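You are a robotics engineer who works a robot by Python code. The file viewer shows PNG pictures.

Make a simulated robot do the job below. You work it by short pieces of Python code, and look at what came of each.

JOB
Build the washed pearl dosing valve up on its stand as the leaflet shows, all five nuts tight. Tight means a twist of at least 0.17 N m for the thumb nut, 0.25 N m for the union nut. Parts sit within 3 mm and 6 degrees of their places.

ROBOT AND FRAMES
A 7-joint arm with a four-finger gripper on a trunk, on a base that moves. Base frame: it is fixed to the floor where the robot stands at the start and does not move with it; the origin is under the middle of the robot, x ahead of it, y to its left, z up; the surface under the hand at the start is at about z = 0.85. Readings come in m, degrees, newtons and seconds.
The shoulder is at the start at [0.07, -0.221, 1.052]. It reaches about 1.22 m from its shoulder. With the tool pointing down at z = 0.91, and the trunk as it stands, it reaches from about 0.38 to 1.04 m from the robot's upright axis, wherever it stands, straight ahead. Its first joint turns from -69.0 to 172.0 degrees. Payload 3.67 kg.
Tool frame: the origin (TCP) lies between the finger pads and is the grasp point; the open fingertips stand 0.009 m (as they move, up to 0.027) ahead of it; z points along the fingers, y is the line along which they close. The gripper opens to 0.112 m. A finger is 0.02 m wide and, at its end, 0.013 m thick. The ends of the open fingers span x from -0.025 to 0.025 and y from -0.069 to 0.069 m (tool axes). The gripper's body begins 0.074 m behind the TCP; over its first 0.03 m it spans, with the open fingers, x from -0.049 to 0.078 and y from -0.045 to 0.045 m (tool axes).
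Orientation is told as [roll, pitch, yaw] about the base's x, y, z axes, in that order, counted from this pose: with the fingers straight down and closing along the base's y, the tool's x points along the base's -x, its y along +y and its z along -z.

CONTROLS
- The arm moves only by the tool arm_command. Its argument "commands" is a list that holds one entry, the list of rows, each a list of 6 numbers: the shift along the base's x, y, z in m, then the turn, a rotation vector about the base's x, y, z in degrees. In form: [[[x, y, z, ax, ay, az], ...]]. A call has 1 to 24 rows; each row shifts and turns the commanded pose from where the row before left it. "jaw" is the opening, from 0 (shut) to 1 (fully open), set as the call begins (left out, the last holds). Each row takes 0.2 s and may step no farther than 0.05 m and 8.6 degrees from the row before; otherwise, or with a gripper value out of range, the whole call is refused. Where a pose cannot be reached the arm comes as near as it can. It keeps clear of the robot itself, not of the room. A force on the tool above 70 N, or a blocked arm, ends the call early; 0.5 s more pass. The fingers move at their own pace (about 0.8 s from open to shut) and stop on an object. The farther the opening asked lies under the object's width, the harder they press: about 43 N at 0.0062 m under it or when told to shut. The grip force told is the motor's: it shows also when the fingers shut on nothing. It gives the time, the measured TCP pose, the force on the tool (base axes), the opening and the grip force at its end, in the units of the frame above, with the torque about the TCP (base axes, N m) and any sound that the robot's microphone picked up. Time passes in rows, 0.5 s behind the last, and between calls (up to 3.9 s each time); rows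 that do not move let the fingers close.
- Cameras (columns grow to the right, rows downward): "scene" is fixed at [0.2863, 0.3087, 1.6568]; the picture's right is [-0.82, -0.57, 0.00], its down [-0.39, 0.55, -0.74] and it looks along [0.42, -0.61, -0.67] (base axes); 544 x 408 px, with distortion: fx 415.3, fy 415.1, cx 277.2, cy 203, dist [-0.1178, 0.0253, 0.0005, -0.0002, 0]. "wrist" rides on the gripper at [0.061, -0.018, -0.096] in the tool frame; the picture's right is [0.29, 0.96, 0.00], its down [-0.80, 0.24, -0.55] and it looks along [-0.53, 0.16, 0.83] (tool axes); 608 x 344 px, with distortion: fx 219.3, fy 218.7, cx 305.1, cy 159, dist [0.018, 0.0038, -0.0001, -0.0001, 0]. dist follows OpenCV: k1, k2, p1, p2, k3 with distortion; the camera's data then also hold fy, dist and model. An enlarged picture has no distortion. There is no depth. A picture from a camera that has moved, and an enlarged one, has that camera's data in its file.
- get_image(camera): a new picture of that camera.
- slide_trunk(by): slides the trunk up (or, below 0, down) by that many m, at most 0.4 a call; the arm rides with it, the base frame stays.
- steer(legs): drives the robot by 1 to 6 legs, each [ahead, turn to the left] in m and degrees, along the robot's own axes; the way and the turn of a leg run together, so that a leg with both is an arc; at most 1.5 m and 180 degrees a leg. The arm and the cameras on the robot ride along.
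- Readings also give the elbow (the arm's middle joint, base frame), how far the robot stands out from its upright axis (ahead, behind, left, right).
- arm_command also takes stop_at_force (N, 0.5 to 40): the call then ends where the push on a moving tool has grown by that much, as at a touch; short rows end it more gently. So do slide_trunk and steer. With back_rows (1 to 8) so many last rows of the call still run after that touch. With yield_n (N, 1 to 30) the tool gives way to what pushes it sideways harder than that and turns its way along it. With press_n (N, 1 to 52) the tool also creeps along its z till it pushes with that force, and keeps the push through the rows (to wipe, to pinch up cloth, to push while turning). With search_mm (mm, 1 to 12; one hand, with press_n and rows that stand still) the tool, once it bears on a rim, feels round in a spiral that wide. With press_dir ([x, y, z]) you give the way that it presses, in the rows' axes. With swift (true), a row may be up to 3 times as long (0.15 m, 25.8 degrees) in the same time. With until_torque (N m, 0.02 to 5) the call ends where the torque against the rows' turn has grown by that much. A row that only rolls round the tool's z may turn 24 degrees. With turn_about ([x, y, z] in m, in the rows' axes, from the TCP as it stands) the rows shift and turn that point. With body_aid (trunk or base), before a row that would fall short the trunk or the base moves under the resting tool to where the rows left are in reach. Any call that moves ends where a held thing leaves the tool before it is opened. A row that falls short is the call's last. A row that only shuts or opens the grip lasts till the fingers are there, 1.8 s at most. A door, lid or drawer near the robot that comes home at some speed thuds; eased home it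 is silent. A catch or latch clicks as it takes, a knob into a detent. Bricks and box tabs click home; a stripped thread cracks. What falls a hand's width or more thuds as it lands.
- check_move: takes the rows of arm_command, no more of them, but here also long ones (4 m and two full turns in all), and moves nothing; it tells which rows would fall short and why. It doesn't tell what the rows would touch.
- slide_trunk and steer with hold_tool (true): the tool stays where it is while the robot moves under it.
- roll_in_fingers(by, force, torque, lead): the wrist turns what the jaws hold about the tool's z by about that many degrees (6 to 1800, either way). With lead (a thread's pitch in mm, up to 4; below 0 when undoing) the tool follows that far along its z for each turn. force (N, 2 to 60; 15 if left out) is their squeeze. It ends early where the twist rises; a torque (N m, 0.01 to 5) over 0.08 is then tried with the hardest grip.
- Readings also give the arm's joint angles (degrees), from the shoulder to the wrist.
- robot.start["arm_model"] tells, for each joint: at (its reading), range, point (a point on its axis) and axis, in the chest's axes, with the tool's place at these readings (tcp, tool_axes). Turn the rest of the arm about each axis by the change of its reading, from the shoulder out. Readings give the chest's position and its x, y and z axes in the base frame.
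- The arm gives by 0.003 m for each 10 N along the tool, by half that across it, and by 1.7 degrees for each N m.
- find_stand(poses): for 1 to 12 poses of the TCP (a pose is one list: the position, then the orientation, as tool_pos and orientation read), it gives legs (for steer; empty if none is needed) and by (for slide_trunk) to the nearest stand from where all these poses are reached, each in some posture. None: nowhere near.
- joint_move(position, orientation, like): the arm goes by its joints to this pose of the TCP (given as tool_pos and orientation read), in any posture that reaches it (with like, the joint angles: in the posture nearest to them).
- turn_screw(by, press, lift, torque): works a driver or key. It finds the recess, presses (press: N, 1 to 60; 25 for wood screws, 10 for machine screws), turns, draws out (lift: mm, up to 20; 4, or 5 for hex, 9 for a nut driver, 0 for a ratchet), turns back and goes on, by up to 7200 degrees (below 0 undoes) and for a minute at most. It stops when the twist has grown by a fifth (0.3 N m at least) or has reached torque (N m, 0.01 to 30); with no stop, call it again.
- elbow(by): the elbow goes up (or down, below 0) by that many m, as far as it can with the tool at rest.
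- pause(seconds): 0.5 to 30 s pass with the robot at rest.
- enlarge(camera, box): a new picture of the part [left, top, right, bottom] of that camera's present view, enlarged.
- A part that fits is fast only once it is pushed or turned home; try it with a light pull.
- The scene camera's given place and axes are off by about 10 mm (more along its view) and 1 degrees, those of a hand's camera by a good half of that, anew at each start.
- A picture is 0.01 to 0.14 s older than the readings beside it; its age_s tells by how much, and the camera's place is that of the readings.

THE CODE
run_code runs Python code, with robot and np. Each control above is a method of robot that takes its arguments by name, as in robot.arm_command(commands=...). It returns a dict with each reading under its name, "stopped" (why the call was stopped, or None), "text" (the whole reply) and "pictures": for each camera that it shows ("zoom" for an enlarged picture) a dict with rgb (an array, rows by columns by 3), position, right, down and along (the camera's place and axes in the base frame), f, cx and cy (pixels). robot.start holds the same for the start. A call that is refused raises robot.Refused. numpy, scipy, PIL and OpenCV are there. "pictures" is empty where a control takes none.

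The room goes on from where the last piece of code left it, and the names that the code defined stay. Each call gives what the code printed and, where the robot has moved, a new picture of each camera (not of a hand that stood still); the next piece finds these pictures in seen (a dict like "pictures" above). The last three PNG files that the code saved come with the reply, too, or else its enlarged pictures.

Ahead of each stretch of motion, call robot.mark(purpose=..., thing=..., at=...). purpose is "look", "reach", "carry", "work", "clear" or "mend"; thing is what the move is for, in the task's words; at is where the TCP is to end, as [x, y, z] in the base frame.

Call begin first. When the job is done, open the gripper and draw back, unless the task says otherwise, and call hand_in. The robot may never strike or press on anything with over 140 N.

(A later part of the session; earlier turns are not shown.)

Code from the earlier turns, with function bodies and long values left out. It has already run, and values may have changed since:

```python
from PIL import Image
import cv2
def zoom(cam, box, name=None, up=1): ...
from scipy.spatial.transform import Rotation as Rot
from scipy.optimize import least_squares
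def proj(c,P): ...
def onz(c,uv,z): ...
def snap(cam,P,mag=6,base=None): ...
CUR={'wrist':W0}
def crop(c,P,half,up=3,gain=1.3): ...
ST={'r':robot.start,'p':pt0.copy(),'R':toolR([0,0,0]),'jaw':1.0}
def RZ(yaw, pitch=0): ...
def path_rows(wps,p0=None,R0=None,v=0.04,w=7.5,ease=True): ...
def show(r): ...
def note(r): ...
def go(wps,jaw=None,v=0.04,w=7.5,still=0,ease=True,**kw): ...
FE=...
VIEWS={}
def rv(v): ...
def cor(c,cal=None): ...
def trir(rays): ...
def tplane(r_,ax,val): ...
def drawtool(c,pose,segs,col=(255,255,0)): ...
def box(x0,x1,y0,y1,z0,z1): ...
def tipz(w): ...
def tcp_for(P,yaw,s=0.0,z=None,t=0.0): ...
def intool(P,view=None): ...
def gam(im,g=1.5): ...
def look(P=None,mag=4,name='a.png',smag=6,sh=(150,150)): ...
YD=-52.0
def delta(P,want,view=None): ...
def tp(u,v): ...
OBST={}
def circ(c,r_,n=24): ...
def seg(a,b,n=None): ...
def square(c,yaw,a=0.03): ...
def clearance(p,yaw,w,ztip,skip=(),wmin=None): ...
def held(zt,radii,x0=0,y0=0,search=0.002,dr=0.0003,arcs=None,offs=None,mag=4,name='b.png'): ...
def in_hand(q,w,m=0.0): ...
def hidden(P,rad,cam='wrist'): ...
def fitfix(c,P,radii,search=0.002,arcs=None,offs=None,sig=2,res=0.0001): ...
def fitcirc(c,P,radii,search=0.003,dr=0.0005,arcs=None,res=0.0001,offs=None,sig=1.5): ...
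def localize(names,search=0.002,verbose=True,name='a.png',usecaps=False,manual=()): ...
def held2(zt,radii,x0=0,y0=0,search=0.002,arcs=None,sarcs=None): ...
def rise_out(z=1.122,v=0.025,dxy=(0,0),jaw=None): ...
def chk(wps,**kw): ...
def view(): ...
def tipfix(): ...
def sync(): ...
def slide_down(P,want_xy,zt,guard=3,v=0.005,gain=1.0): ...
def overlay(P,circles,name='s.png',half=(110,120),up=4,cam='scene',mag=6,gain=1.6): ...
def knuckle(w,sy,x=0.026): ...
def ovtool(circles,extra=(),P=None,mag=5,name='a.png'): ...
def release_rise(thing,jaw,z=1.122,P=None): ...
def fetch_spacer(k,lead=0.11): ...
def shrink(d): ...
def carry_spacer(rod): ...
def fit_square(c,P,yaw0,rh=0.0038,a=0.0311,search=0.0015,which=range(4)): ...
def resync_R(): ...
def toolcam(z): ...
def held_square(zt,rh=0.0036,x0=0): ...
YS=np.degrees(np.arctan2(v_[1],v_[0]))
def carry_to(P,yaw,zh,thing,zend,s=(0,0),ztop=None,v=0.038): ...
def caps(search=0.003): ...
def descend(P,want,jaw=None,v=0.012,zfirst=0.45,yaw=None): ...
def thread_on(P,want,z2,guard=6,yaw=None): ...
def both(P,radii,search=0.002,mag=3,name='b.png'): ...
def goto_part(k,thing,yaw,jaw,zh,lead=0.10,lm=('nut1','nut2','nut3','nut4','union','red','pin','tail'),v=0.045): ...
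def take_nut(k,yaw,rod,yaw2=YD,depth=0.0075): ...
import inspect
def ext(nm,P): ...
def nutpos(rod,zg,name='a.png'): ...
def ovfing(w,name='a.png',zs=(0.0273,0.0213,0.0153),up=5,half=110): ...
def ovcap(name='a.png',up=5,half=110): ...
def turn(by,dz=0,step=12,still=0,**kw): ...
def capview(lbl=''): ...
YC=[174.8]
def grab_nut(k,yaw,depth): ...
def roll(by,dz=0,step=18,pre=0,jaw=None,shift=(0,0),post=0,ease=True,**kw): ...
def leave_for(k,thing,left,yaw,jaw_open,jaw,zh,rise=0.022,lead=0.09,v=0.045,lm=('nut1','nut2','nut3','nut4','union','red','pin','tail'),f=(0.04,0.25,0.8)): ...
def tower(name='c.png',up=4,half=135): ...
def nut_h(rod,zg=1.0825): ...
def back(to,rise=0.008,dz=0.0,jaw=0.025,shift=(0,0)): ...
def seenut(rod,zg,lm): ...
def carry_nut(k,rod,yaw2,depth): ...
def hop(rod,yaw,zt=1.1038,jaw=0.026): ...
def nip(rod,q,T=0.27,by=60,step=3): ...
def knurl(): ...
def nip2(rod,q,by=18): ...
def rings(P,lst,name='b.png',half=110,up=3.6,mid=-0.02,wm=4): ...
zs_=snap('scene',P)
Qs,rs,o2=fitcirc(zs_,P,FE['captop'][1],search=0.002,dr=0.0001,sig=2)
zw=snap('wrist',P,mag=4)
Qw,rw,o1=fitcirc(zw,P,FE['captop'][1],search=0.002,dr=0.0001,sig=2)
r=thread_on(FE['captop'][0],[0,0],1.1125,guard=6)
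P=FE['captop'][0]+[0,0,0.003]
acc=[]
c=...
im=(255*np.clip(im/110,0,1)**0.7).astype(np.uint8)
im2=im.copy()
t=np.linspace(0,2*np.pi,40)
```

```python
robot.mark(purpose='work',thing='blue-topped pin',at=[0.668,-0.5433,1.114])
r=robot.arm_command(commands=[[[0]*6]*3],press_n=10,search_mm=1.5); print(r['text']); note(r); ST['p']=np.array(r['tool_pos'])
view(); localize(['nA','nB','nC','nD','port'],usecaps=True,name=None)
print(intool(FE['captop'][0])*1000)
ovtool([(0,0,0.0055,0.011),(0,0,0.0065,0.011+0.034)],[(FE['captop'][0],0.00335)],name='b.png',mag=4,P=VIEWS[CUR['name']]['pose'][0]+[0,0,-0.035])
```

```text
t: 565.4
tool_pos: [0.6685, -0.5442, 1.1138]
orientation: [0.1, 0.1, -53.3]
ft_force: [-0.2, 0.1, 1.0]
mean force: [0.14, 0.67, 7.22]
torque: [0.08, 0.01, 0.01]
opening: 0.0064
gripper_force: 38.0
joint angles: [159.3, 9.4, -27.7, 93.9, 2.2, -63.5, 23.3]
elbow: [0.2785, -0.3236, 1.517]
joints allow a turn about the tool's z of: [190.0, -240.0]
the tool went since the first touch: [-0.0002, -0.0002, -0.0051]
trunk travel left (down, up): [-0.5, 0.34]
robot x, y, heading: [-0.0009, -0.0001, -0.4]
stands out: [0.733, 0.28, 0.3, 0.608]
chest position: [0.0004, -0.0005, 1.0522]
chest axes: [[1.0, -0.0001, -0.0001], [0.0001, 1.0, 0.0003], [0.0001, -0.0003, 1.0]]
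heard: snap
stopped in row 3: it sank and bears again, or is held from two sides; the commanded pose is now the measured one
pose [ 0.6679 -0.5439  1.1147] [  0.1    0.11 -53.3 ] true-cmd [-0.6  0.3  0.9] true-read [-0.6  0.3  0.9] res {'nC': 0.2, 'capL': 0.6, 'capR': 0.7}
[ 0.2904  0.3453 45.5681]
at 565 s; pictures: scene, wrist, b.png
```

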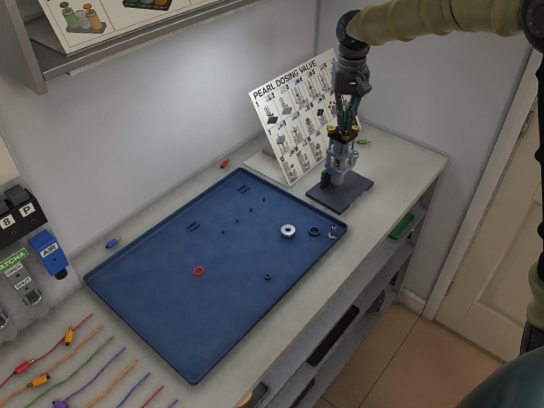

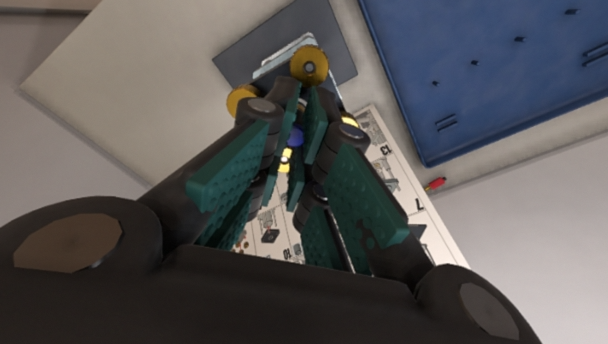

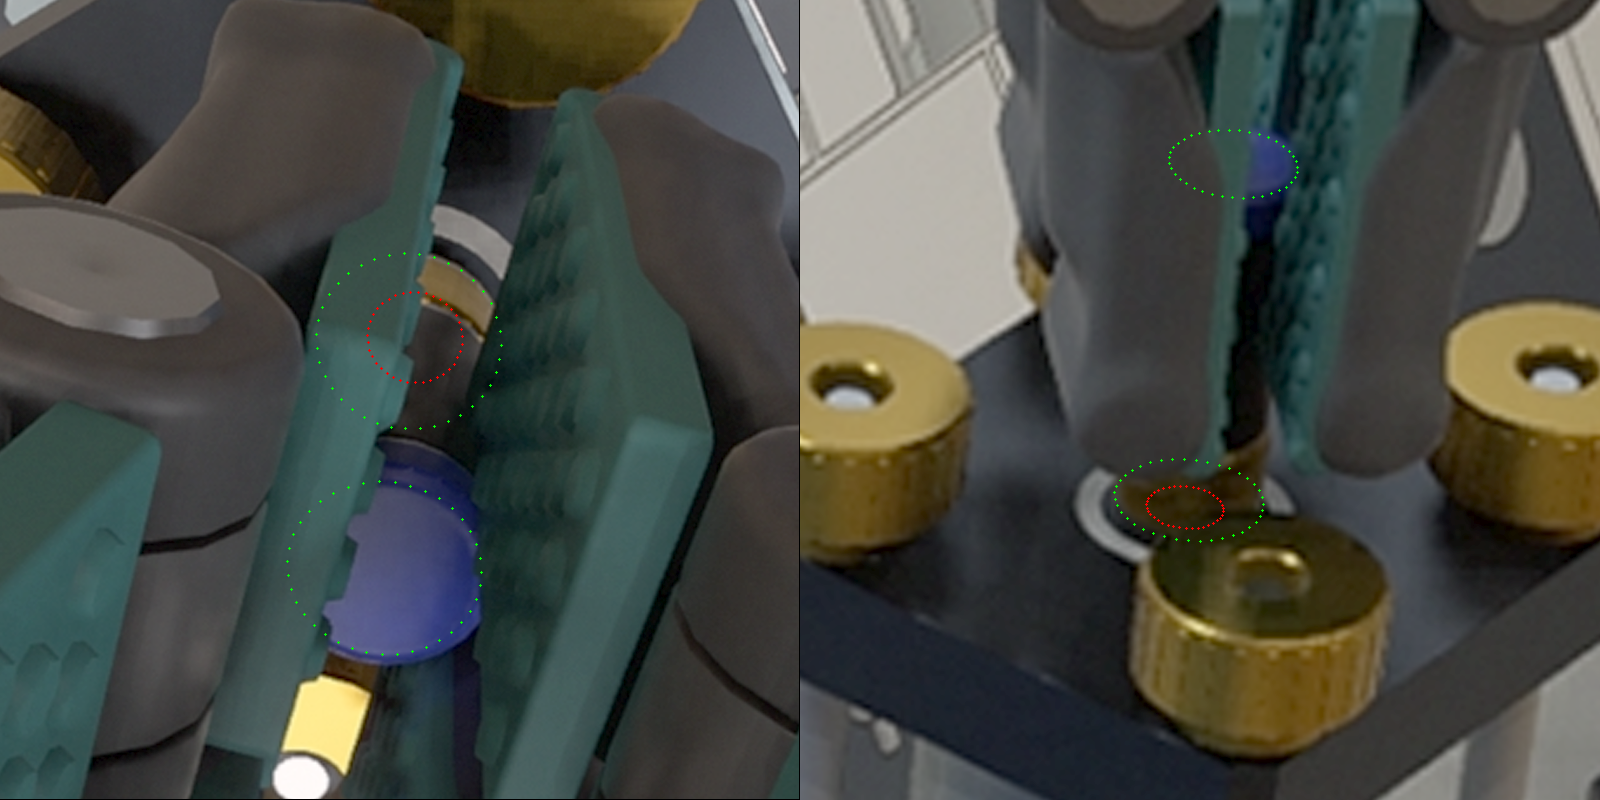

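```python
robot.mark(purpose='work',thing='blue-topped pin',at=[0.668,-0.5436,1.1155])
r=robot.arm_command(commands=[[[0,0,0.0003,0,0,0]]*8],stop_at_force=3.5); print(r['text']); note(r); ST['p']=np.array(r['tool_pos'])
view(); localize(['nA','nB','nC','nD','port'],usecaps=True,name=None)
print(intool(FE['captop'][0])*1000)
```

```text
t: 566.5
tool_pos: [0.6686, -0.5443, 1.1138]
orientation: [0.1, 0.2, -53.3]
ft_force: [-0.8, 1.3, 0.8]
torque: [0.07, 0.06, -0.01]
opening: 0.0064
gripper_force: 38.2
joint angles: [159.3, 9.4, -27.7, 93.9, 2.2, -63.6, 23.3]
elbow: [0.2786, -0.3231, 1.5186]
joints allow a turn about the tool's z of: [190.0, -240.0]
trunk travel left (down, up): [-0.5, 0.34]
robot x, y, heading: [-0.0009, -0.0001, -0.4]
stands out: [0.733, 0.28, 0.3, 0.608]
chest position: [0.0004, -0.0005, 1.0523]
chest axes: [[1.0, 0.0, -0.0001], [0.0, 1.0, 0.0002], [0.0001, -0.0002, 1.0]]
stopped in row 3: the force on the tool changed by as much as was asked; the commanded pose now lies on the row's line, as far along as the tool got
pose [ 0.668  -0.5439  1.1146] [  0.11   0.21 -53.3 ] true-cmd [-0.6  0.4  0.8] true-read [-0.6  0.4  0.8] res {'nC': 0.2, 'capL': 0.9, 'capR': 0.4}
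[ 0.3388  0.247  45.547 ]
at 567 s; pictures: scene, wrist, 1188_zoom.png, 1189_zoom.png
```

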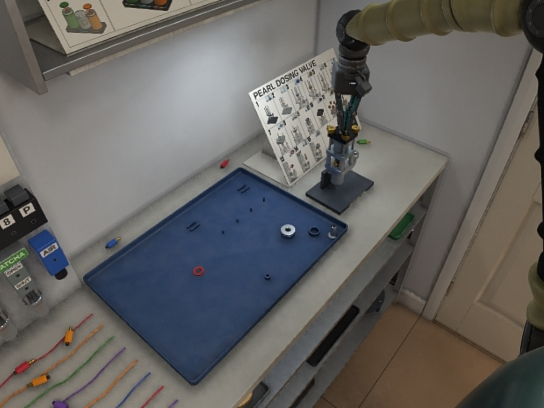

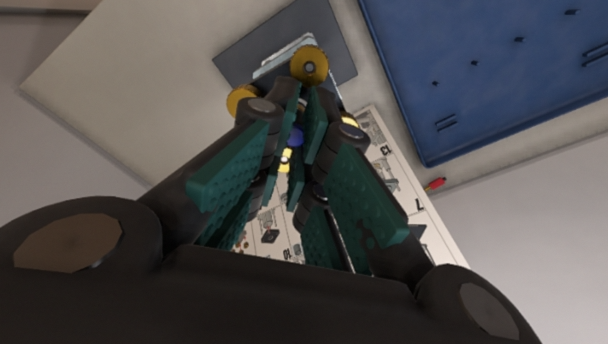

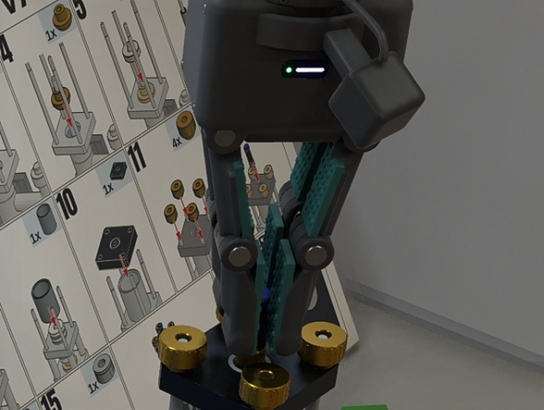

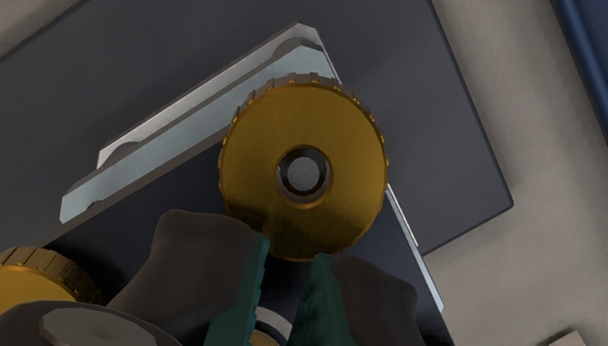

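```python
c=cor(robot.get_image(camera='scene')['pictures']['scene'])
z=cor(zoom('scene',[330,60,544,220])); Image.fromarray(cv2.resize(z['rgb'],None,fx=2,fy=2)).save('a.png')
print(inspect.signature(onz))
t=np.linspace(0,1,2)
im=cv2.resize(z['rgb'],None,fx=2,fy=2)
for y in(-0.7,-0.8,-0.9):
    u=proj(z,np.array([[0.55,y,0.85],[1.07,y,0.85]]))*2; cv2.line(im,tuple(np.int32(u[0])),tuple(np.int32(u[1])),(0,255,0),1)
Image.fromarray(im).save('a.png')
P=FE['port'][0]+[0,0,-0.008]; zz=snap('scene',P,mag=6); cc=crop(zz,P,70,up=6,gain=1.8); Image.fromarray(cc['rgb']).save('b.png')
print(FE['port'],FE['red'],FE['tail'],FE['union'])
ys=rv(np.radians([0,0,YS]))@np.array([0,1,0.]); PT=FE['port'][0]
for yaw in(83,133,33):
    N=np.r_[PT[:2],0.989]+RZ(yaw)@np.array([0.015,0,0])
    rows=[list(map(float,np.r_[(N-ST['p'])*[1,1,0]+[0,0,0.04],0,0,yaw+53])),[0,0,float(N[2]-ST['p'][2]-0.04),0,0,0]]
    print(yaw,N,robot.check_move(commands=[rows])['text'])
```

```text
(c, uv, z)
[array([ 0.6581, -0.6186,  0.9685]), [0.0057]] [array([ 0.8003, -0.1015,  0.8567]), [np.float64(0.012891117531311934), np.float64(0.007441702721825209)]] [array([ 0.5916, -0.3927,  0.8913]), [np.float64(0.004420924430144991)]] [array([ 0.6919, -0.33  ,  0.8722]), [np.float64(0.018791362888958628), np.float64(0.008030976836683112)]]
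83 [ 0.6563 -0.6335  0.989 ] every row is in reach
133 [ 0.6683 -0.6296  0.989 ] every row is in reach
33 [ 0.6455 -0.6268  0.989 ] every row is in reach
at 567 s; pictures: scene, wrist, a.png, b.png
```

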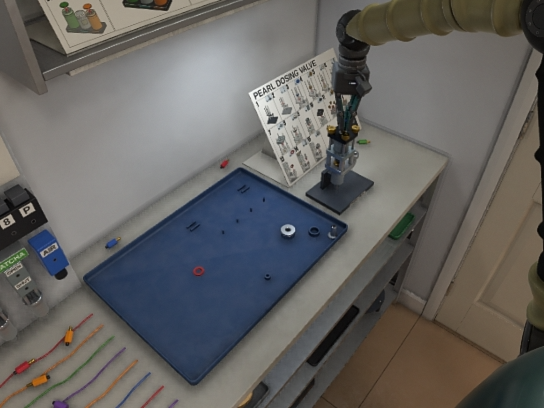

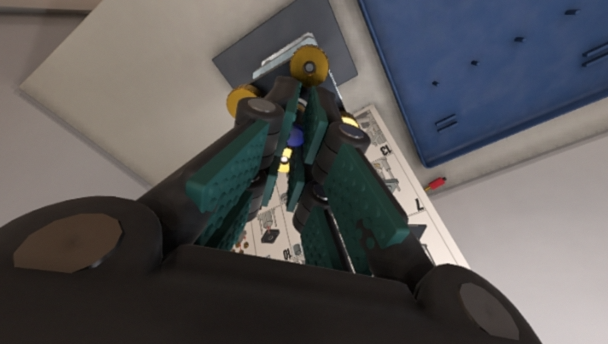

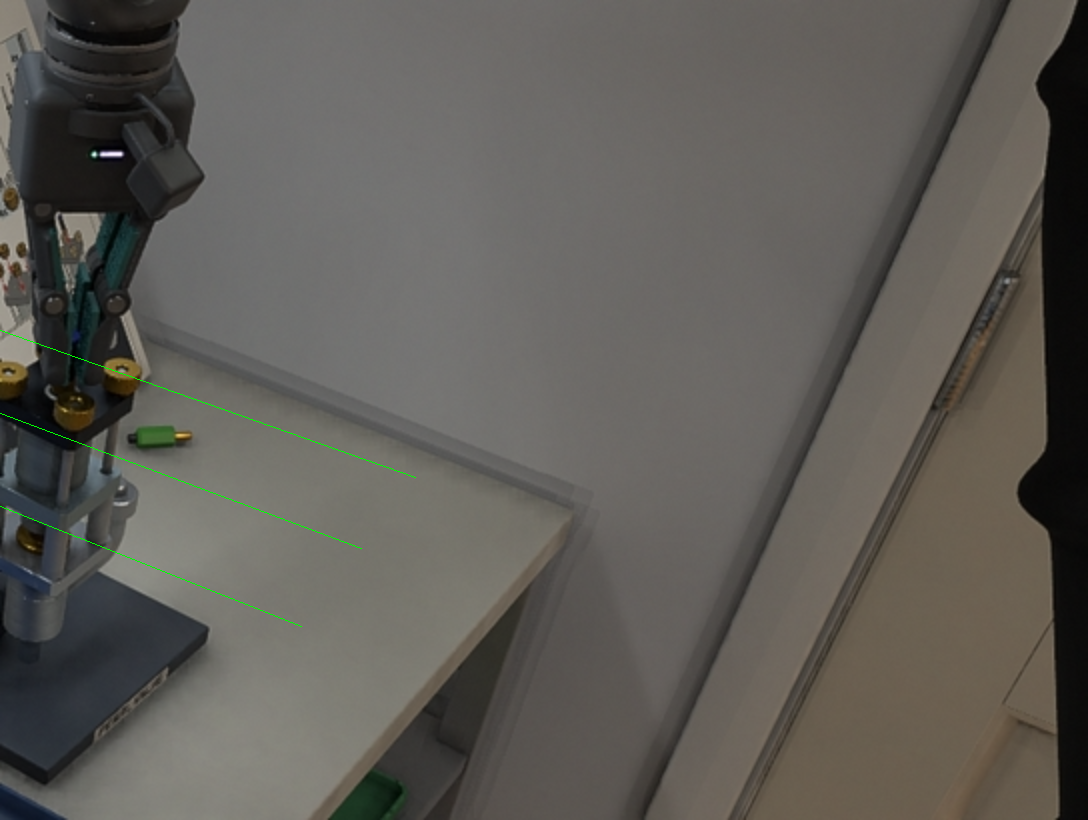

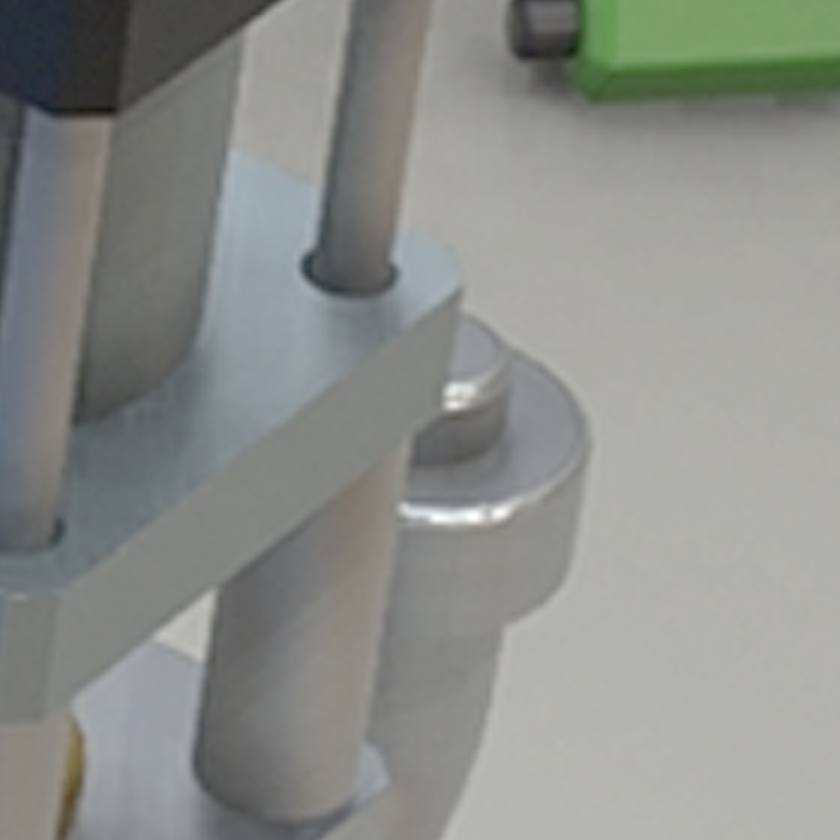

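```python
def leave_for(k,thing,left,yaw,jaw_open,jaw,zh,rise=0.022,lead=0.09,v=0.045,lm=('union','red','tail'),f=(0.04,0.25,0.8),sx=0.0):
    pb=FE[k][0]-RZ(yaw)@np.array([sx,0,0]); p0=np.array(ST['r']['tool_pos']); ST['p']=p0.copy(); y0=YC[0]
    u=np.r_[(pb-p0)[:2],0]; u/=np.linalg.norm(u)
    wps=[(p0+[0,0,rise],RZ(y0+f[0]*(yaw-y0))),(p0+lead*u+[0,0,rise+0.004],RZ(y0+f[1]*(yaw-y0))),(np.r_[pb[:2],zh+0.09]-0.06*u,RZ(y0+f[2]*(yaw-y0))),(np.r_[pb[:2],zh+0.028]-0.008*u,RZ(yaw)),([pb[0],pb[1],zh],None)]
    assert chk(wps,v=v,w=8.3) and len(path_rows(wps,v=v,w=8.3)[0])<=23
    robot.mark(purpose='clear',thing=left,at=[float(p0[0]),float(p0[1]),float(p0[2]+rise)])
    if jaw_open is not None: go([(p0,None)],jaw=jaw_open)
    robot.mark(purpose='reach',thing=thing,at=[float(pb[0]),float(pb[1]),float(pb[2]+0.025)])
    go(wps,v=v,w=8.3,jaw=jaw,still=1); YC[0]=yaw
    view(); localize([x for x in lm if x in OBST],search=0.003,usecaps=True)
    q=intool(FE[k][0]); print(k,q*1000); return q
YC[0]=-53.3; ST['R']=RZ(-53.3)
q=leave_for('red','red gasket','blue-topped pin',0,0.034,None,0.897,rise=0.032,lead=0.08,sx=-0.015)
ovtool([(-0.015,0,0.013,q[2])],[(FE['red'][0],0.0129)],name='b.png',mag=3,P=FE['red'][0])
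tower()
```

```text
14 every row is in reach
t 567.3 pos [0.6692, -0.546, 1.1147] ori [0.1, 0.2, -53.3] F [-0.1, -0.5, 1.0] T [0.01, -0.03, -0.01] open 0.0341 grip 0.1 stopped None
t 570.7 pos [0.7838, -0.1016, 0.8971] ori [-0.1, -0.1, -0.3] F [0.2, -0.4, -0.5] T [-0.03, 0.02, 0.02] open 0.0341 grip 0.1 stopped None
pose [ 0.7836 -0.1028  0.8988] [-0.08 -0.14 -0.29] true-cmd [-1.7 -1.3  1.8] true-read [-0.2 -1.2  1.7] res {'red': 0.6, 'capL': 0.5, 'capR': 0.4}
red [-16.5495   1.3996  42.1193]
at 571 s; pictures: scene, wrist, a.png, b.png, c.png
```

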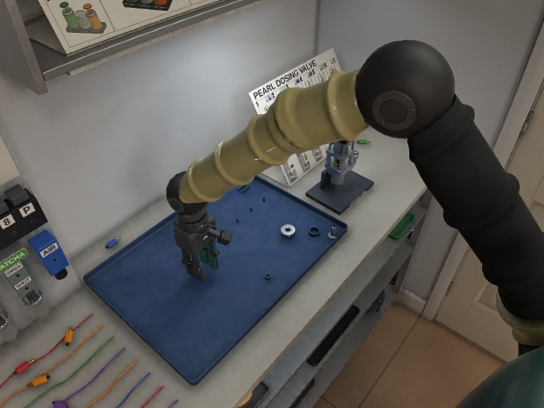

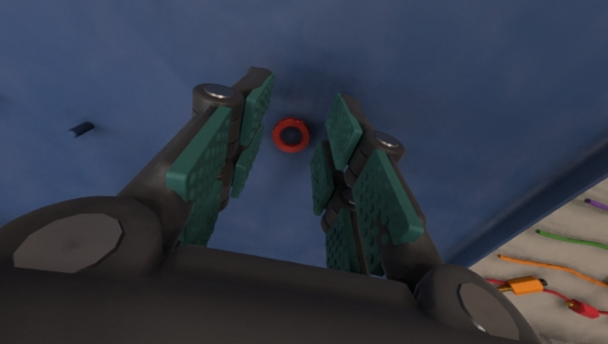

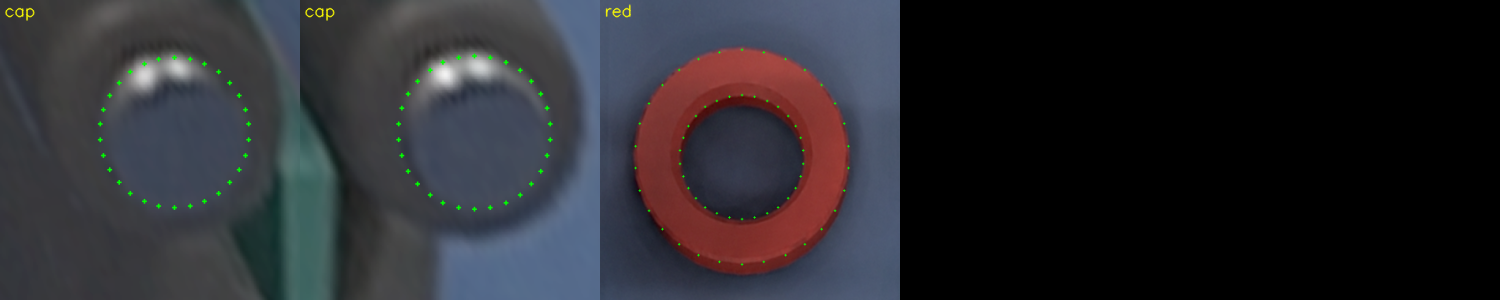

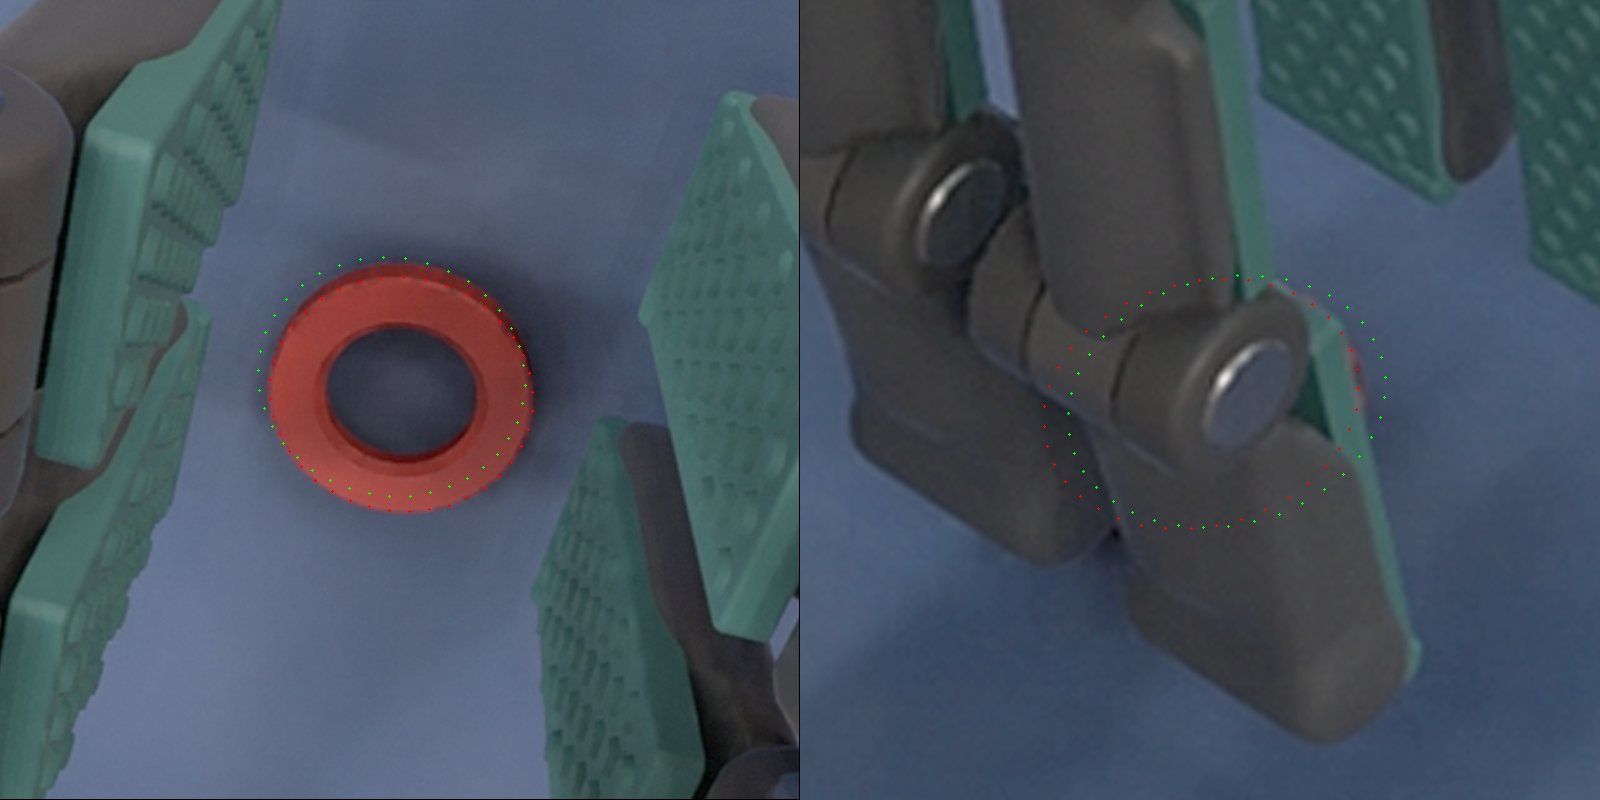

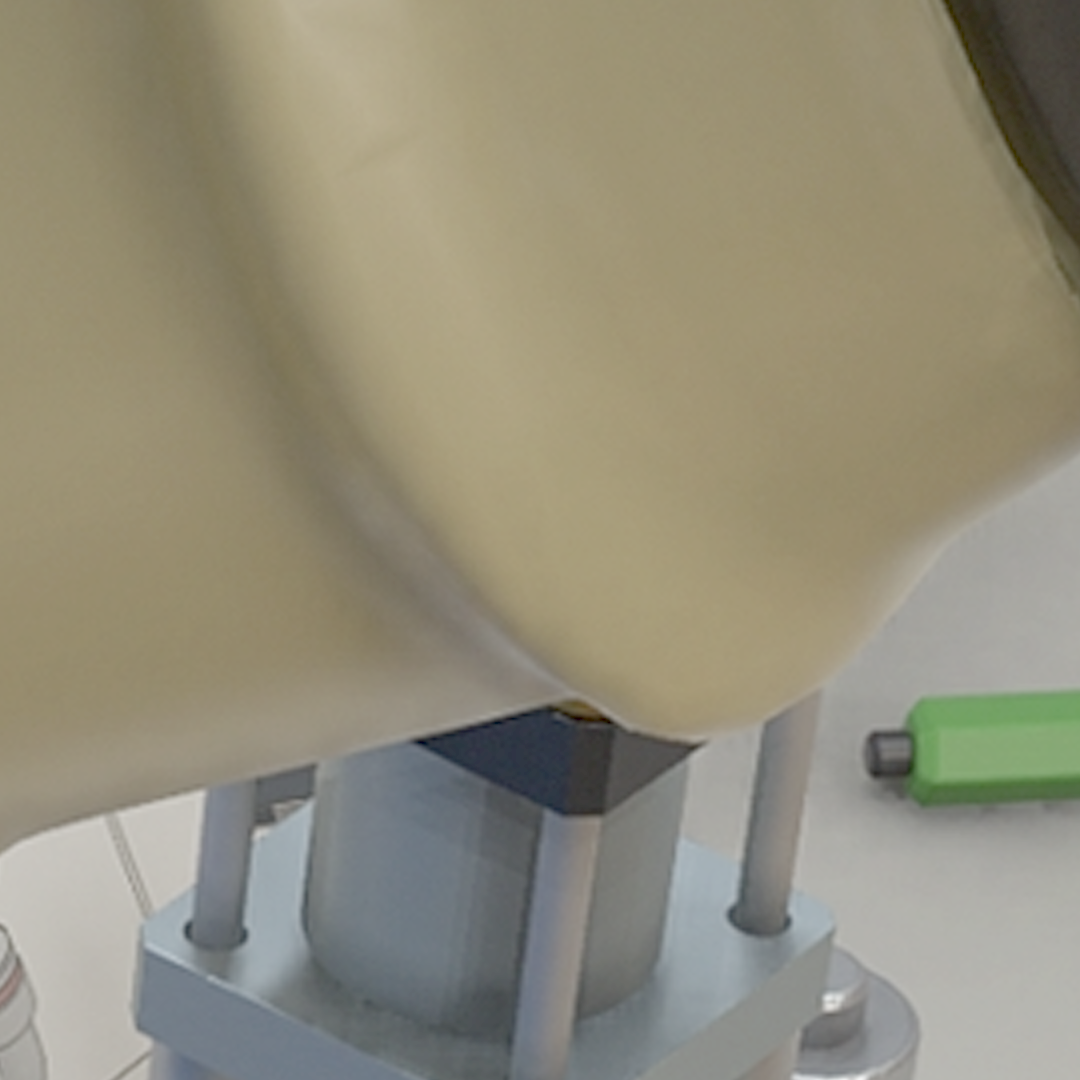

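```python
sync(); resync_R(); d=delta(FE['red'][0],[-0.015,0,0.0243]); ds=shrink(d); print(d*1000)
rot=np.degrees(Rot.from_matrix(RZ(0)@ST['R'].T).as_rotvec())
rows=[list(map(float,np.r_[ds[0],ds[1],-0.004,rot])),[0,0,-0.005,0,0,0],[0,0,-0.004,0,0,0],[0,0,-0.002,0,0,0]]+[[0,0,-0.001,0,0,0]]*6
r=robot.arm_command(commands=[rows],stop_at_force=3,jaw=0.032/0.1124); note(r); show(r); ST['p']=np.array(r['tool_pos']); ST['R']=RZ(0)
assert r['stopped']
r=go([(ST['p'],None)],jaw=0.0228,still=2)
view(); localize([],usecaps=True,name=None)
H=held(0.0235,[0.0129,0.0074],x0=-0.015,dr=0.0002,name=None)
ovtool([(H[0],H[1],0.0129,0.0235)],name='b.png',mag=4,P=FE['red'][0])
```

```text
[  1.5985   1.366  -17.8175]
t 572.9 pos [0.7872, -0.101, 0.8819] ori [0.3, 0.2, 0.1] F [-0.1, 1.2, 1.0] T [-0.01, -0.04, -0.03] open 0.0321 grip 0.1 stopped stopped in row 9: the force on the tool changed by as much as was asked; the commanded pose now lies on the row's line, as far along as the tool got
t 574.1 pos [0.7869, -0.1008, 0.8819] ori [0.2, 0.1, 0.1] F [-0.7, 0.2, 1.6] T [0.02, -0.03, 0.0] open 0.0256 grip 16.8 stopped None
pose [ 0.786  -0.1008  0.8814] [0.2  0.1  0.11] true-cmd [-1.2  0.2 -0.5] true-read [-0.9 -0.  -0.5] res {'capL': 0.4, 'capR': 0.2}
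held at [-13.3115   0.0073  23.5   ] [12.8379  7.4016]
at 574 s; pictures: scene, wrist, b.png
```

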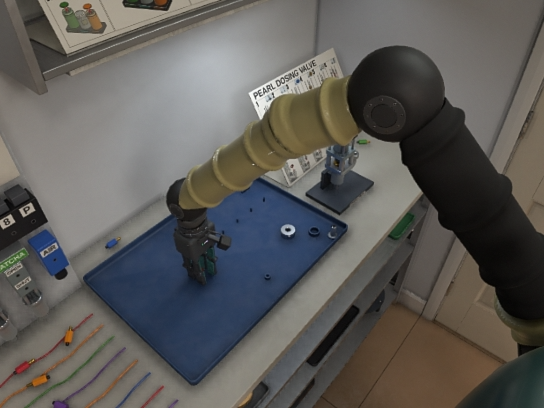

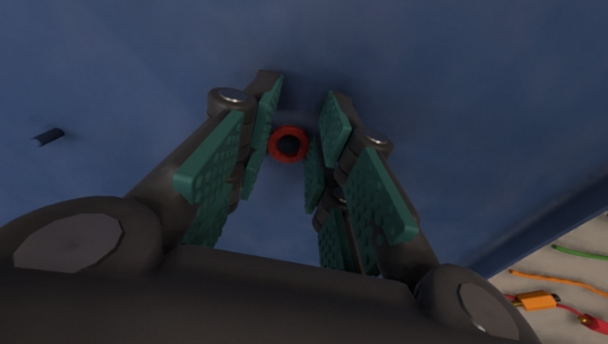

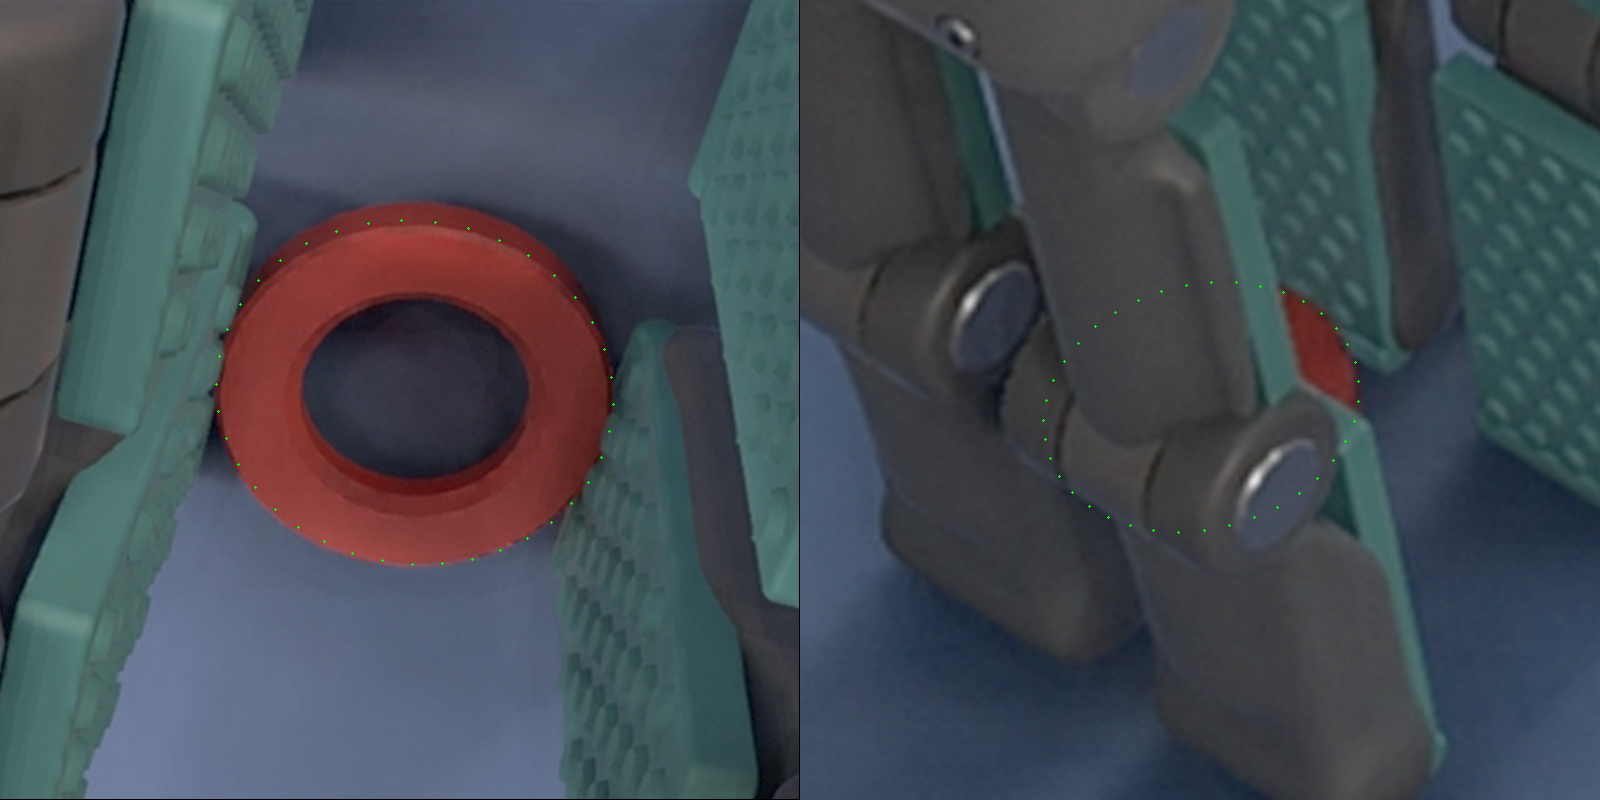

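```python
YP=83.0
def carry_port(thing,sx,zh,zend,below,yaw=YP,v=0.046):
    """below: how far the held part's lowest point lies under the TCP"""
    N=np.r_[PT[:2],0]-RZ(yaw)@np.array([sx,0,0]); N[2]=0
    robot.mark(purpose='carry',thing=thing,at=[float(N[0]),float(N[1]),zend])
    p0=ST['p'].copy(); u=np.r_[(p0-N)[:2],0]; L=np.linalg.norm(u); u/=L; y0=YC[0]; zo=1.103+below+0.022; Z=lambda z:np.array([0,0,z])
    wps=[(p0+Z(0.045),None),(p0-0.02*u+Z(0.11),RZ(y0+0.15*(yaw-y0))),(N+min(0.19,L-0.05)*u+Z(zo-0.012),RZ(y0+0.75*(yaw-y0))),(N+0.12*u+Z(zo+0.004),RZ(y0+0.92*(yaw-y0))),(N+0.04*u+Z(zo+0.003),RZ(yaw)),(N+0.002*u+Z(zo-0.015),None),(N-0.003*u+Z(max(zo-0.06,zh+0.04)),None),(N+Z(zh+0.012),None),(N+Z(zh),None)]
    assert chk(wps,v=v,w=8.3); r=go(wps,v=v,w=8.3,still=1); YC[0]=yaw; return r
del OBST['red']; sync(); YC[0]=0
r=carry_port('red gasket',-0.0136,1.003,0.990,0.028)
view(); print(r['joint angles'],r['elbow'])
look(PT,mag=3)
```

```text
19 every row is in reach
t 579.2 pos [0.6582, -0.6303, 1.005] ori [0.1, 0.0, 83.1] F [-0.2, 0.2, -0.6] T [0.01, -0.02, -0.01] open 0.0256 grip 16.7 stopped None
[163.8, 45.4, -5.5, 93.9, -45.3, -67.3, -84.3] [0.2061, -0.5961, 1.3878]
at 579 s; pictures: scene, wrist, w.png, s.png
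```

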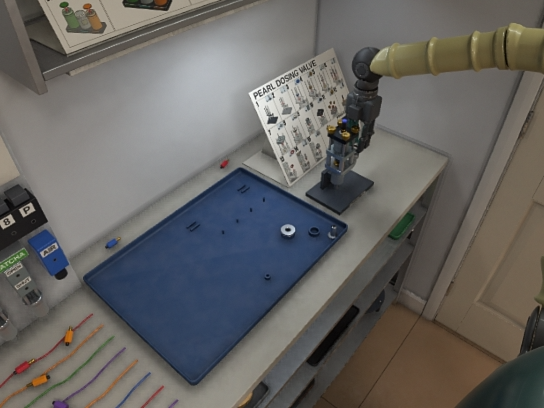

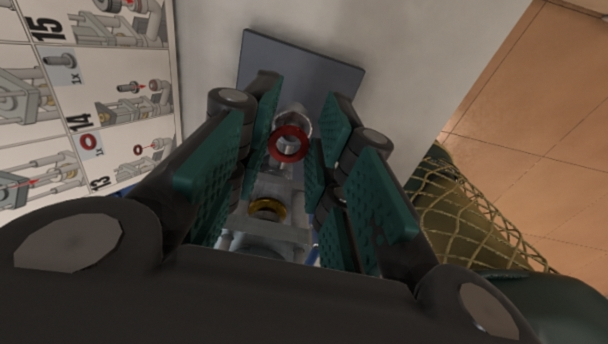

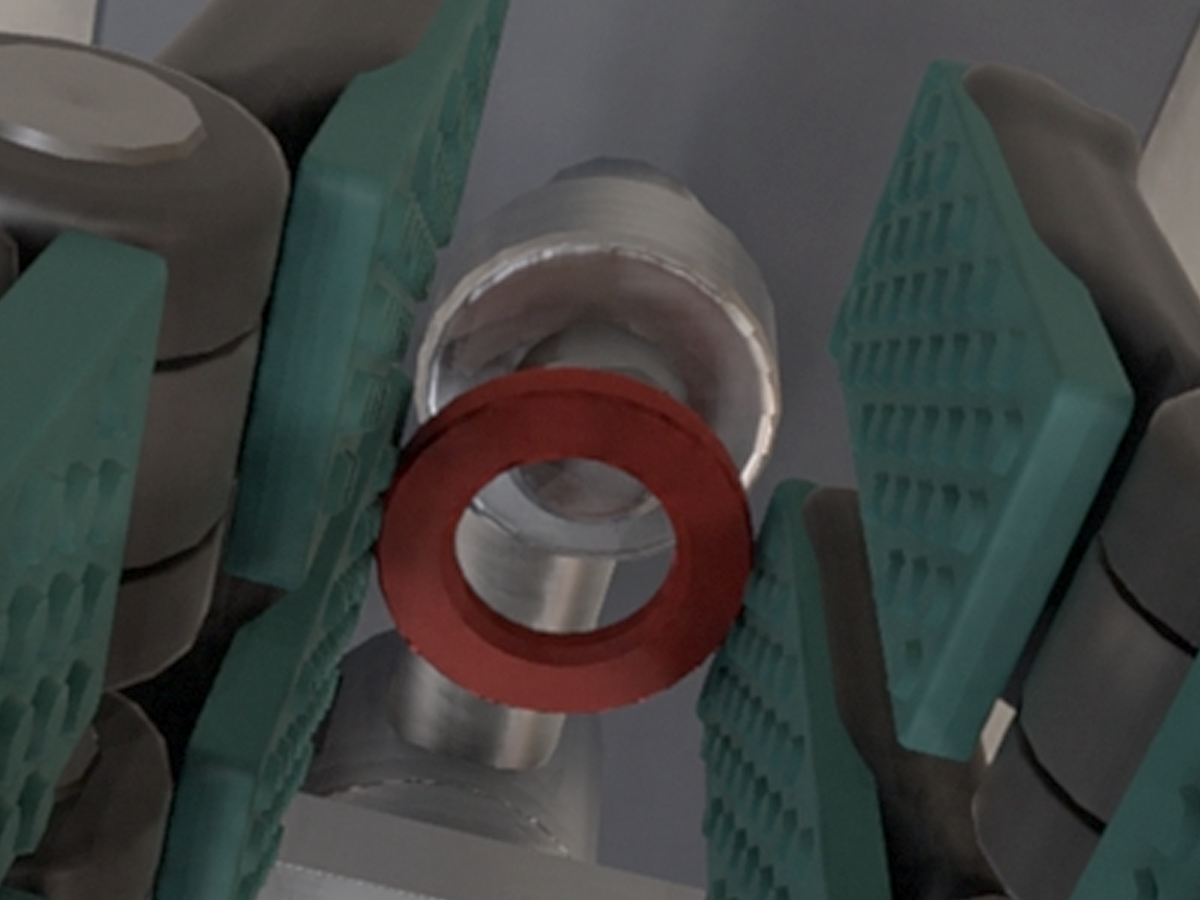

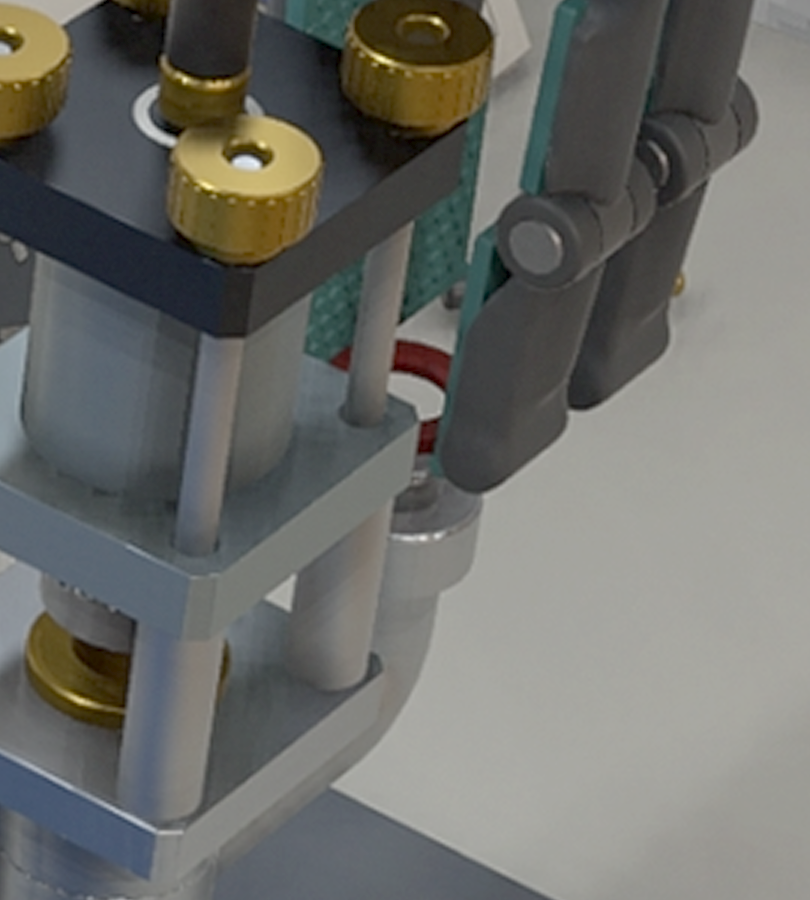

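```python
FE['collar']=[np.r_[PT[:2],0.962],[0.0146]]
def ovport(circles,extra,name='b.png',mag=4,P=None):
    ovtool(circles,extra,name=name,mag=mag,P=PT if P is None else P)
H=held(0.0243,[0.0129,0.0074],x0=-0.0136,dr=0.0002,name=None)
ovport([(H[0],H[1],0.0129,0.0243)],[(FE['collar'][0],0.015),(PT,0.0057),(FE['collar'][0],0.007),(FE['collar'][0]-[0,0,0.012],0.015)])
print(intool(PT)*1000)
```

```text
held at [-12.6912  -0.2089  24.3   ] [12.9031  7.3993]
[-11.5808   1.4359  36.5323]
at 579 s; pictures: b.png
```

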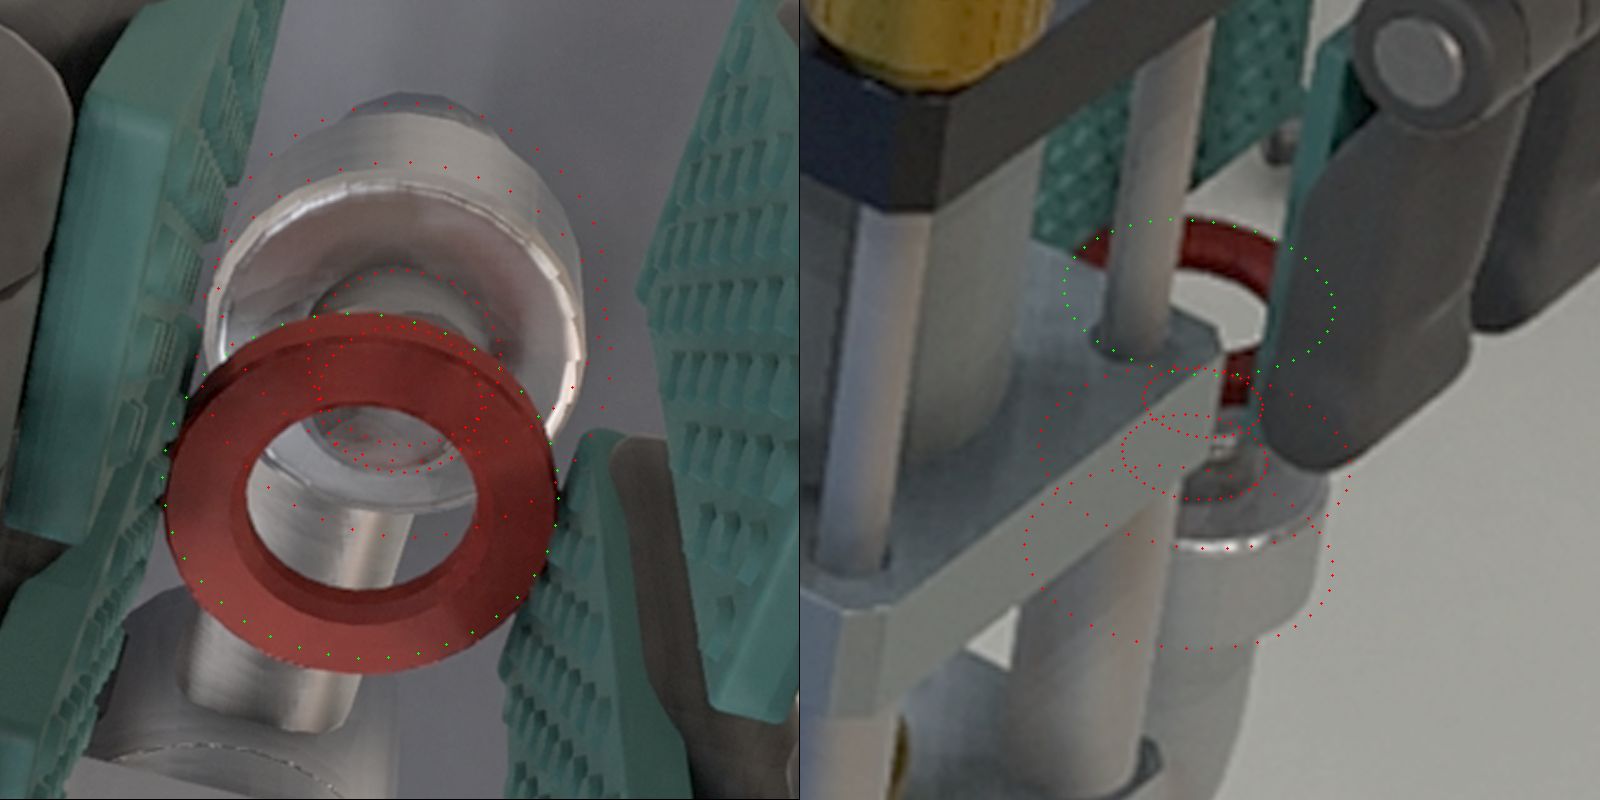

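```python
P=FE['collar'][0]; zw=snap('wrist',P,mag=4)
# hand-picked edge points of the collar's face (far edge seen through the gasket) in the overlay picture
zc=crop(snap('wrist',PT,mag=4),PT,170,up=2.35)
def circ_from(c,uv,z,r=None):
    Q=np.array([onz(c,np.array(u,float),z) for u in uv]).reshape(-1,3)
    f=lambda x: np.hypot(Q[:,0]-x[0],Q[:,1]-x[1])-(r or x[2])
    o=least_squares(f,np.r_[Q[:,:2].mean(0),0.012],x_scale=0.001); return np.r_[o.x[:2],z],(r or o.x[2]),np.round(o.fun*1000,2)
C,rc,e=circ_from(zc,[(206,330),(250,218),(320,180),(400,175),(480,197),(555,262),(585,350),(570,425),(440,511),(370,510),(300,487)],0.9615); print('collar',C,rc,e,intool(C)*1000)
p,R=VIEWS[CUR['name']]['pose']
G,rg,e=circ_from(zc,[(166,500),(200,598),(280,658),(370,673),(460,650),(535,585),(555,510),(470,365),(380,337),(290,350)],p[2]-0.0243); print('gasket',intool(G)*1000,rg,e)
```

```text
collar [ 0.6589 -0.6189  0.9615] 0.013733970880255523 [-0.05  0.45  0.16 -0.27 -0.3  -0.18  0.12  0.44 -0.   -0.22 -0.14] [-11.3985   0.6316  43.5012]
gasket [-14.0871   0.1237  24.3003] 0.012770317318266609 [-0.06  0.14  0.19 -0.04 -0.23 -0.02  0.01  0.29  0.07 -0.33]
at 579 s; pictures: 1225_zoom.png, 1226_zoom.png
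```

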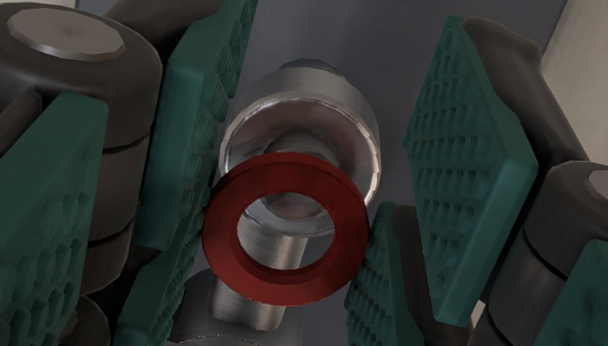

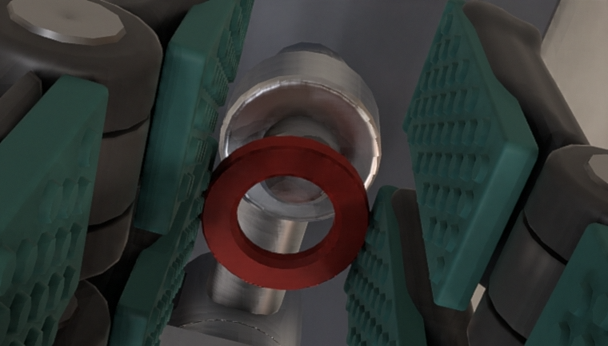

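```python
robot.mark(purpose='carry',thing='red gasket',at=[0.6565,-0.6325,0.990])
r=thread_on(C,[-0.014,0.0001],0.9885,guard=4,yaw=YP)
view(); print(r['text'][-300:])
ovport([(-0.014,0,0.0129,0.0243)],[(PT,0.0057)])
```

```text
need [-0.9399 -2.5069  0.    ] shift [-0.5888 -1.5705  0.    ]
t 581.0 pos [0.6555, -0.6327, 0.9933] ori [0.1, 0.0, 83.1] F [0.8, 0.1, 0.0] T [0.04, 0.01, 0.02] open 0.0256 grip 16.3 stopped stopped in row 6: the force on the tool changed by as much as was asked; the commanded pose now lies on the row's line, as far along as the tool got
 out: [0.706, 0.28, 0.3, 0.722]
chest position: [0.0004, -0.0009, 1.0517]
chest axes: [[1.0, 0.0, -0.0001], [0.0, 1.0, 0.0006], [0.0001, -0.0006, 1.0]]
stopped in row 6: the force on the tool changed by as much as was asked; the commanded pose now lies on the row's line, as far along as the tool got
at 581 s; pictures: scene, wrist, b.png
```

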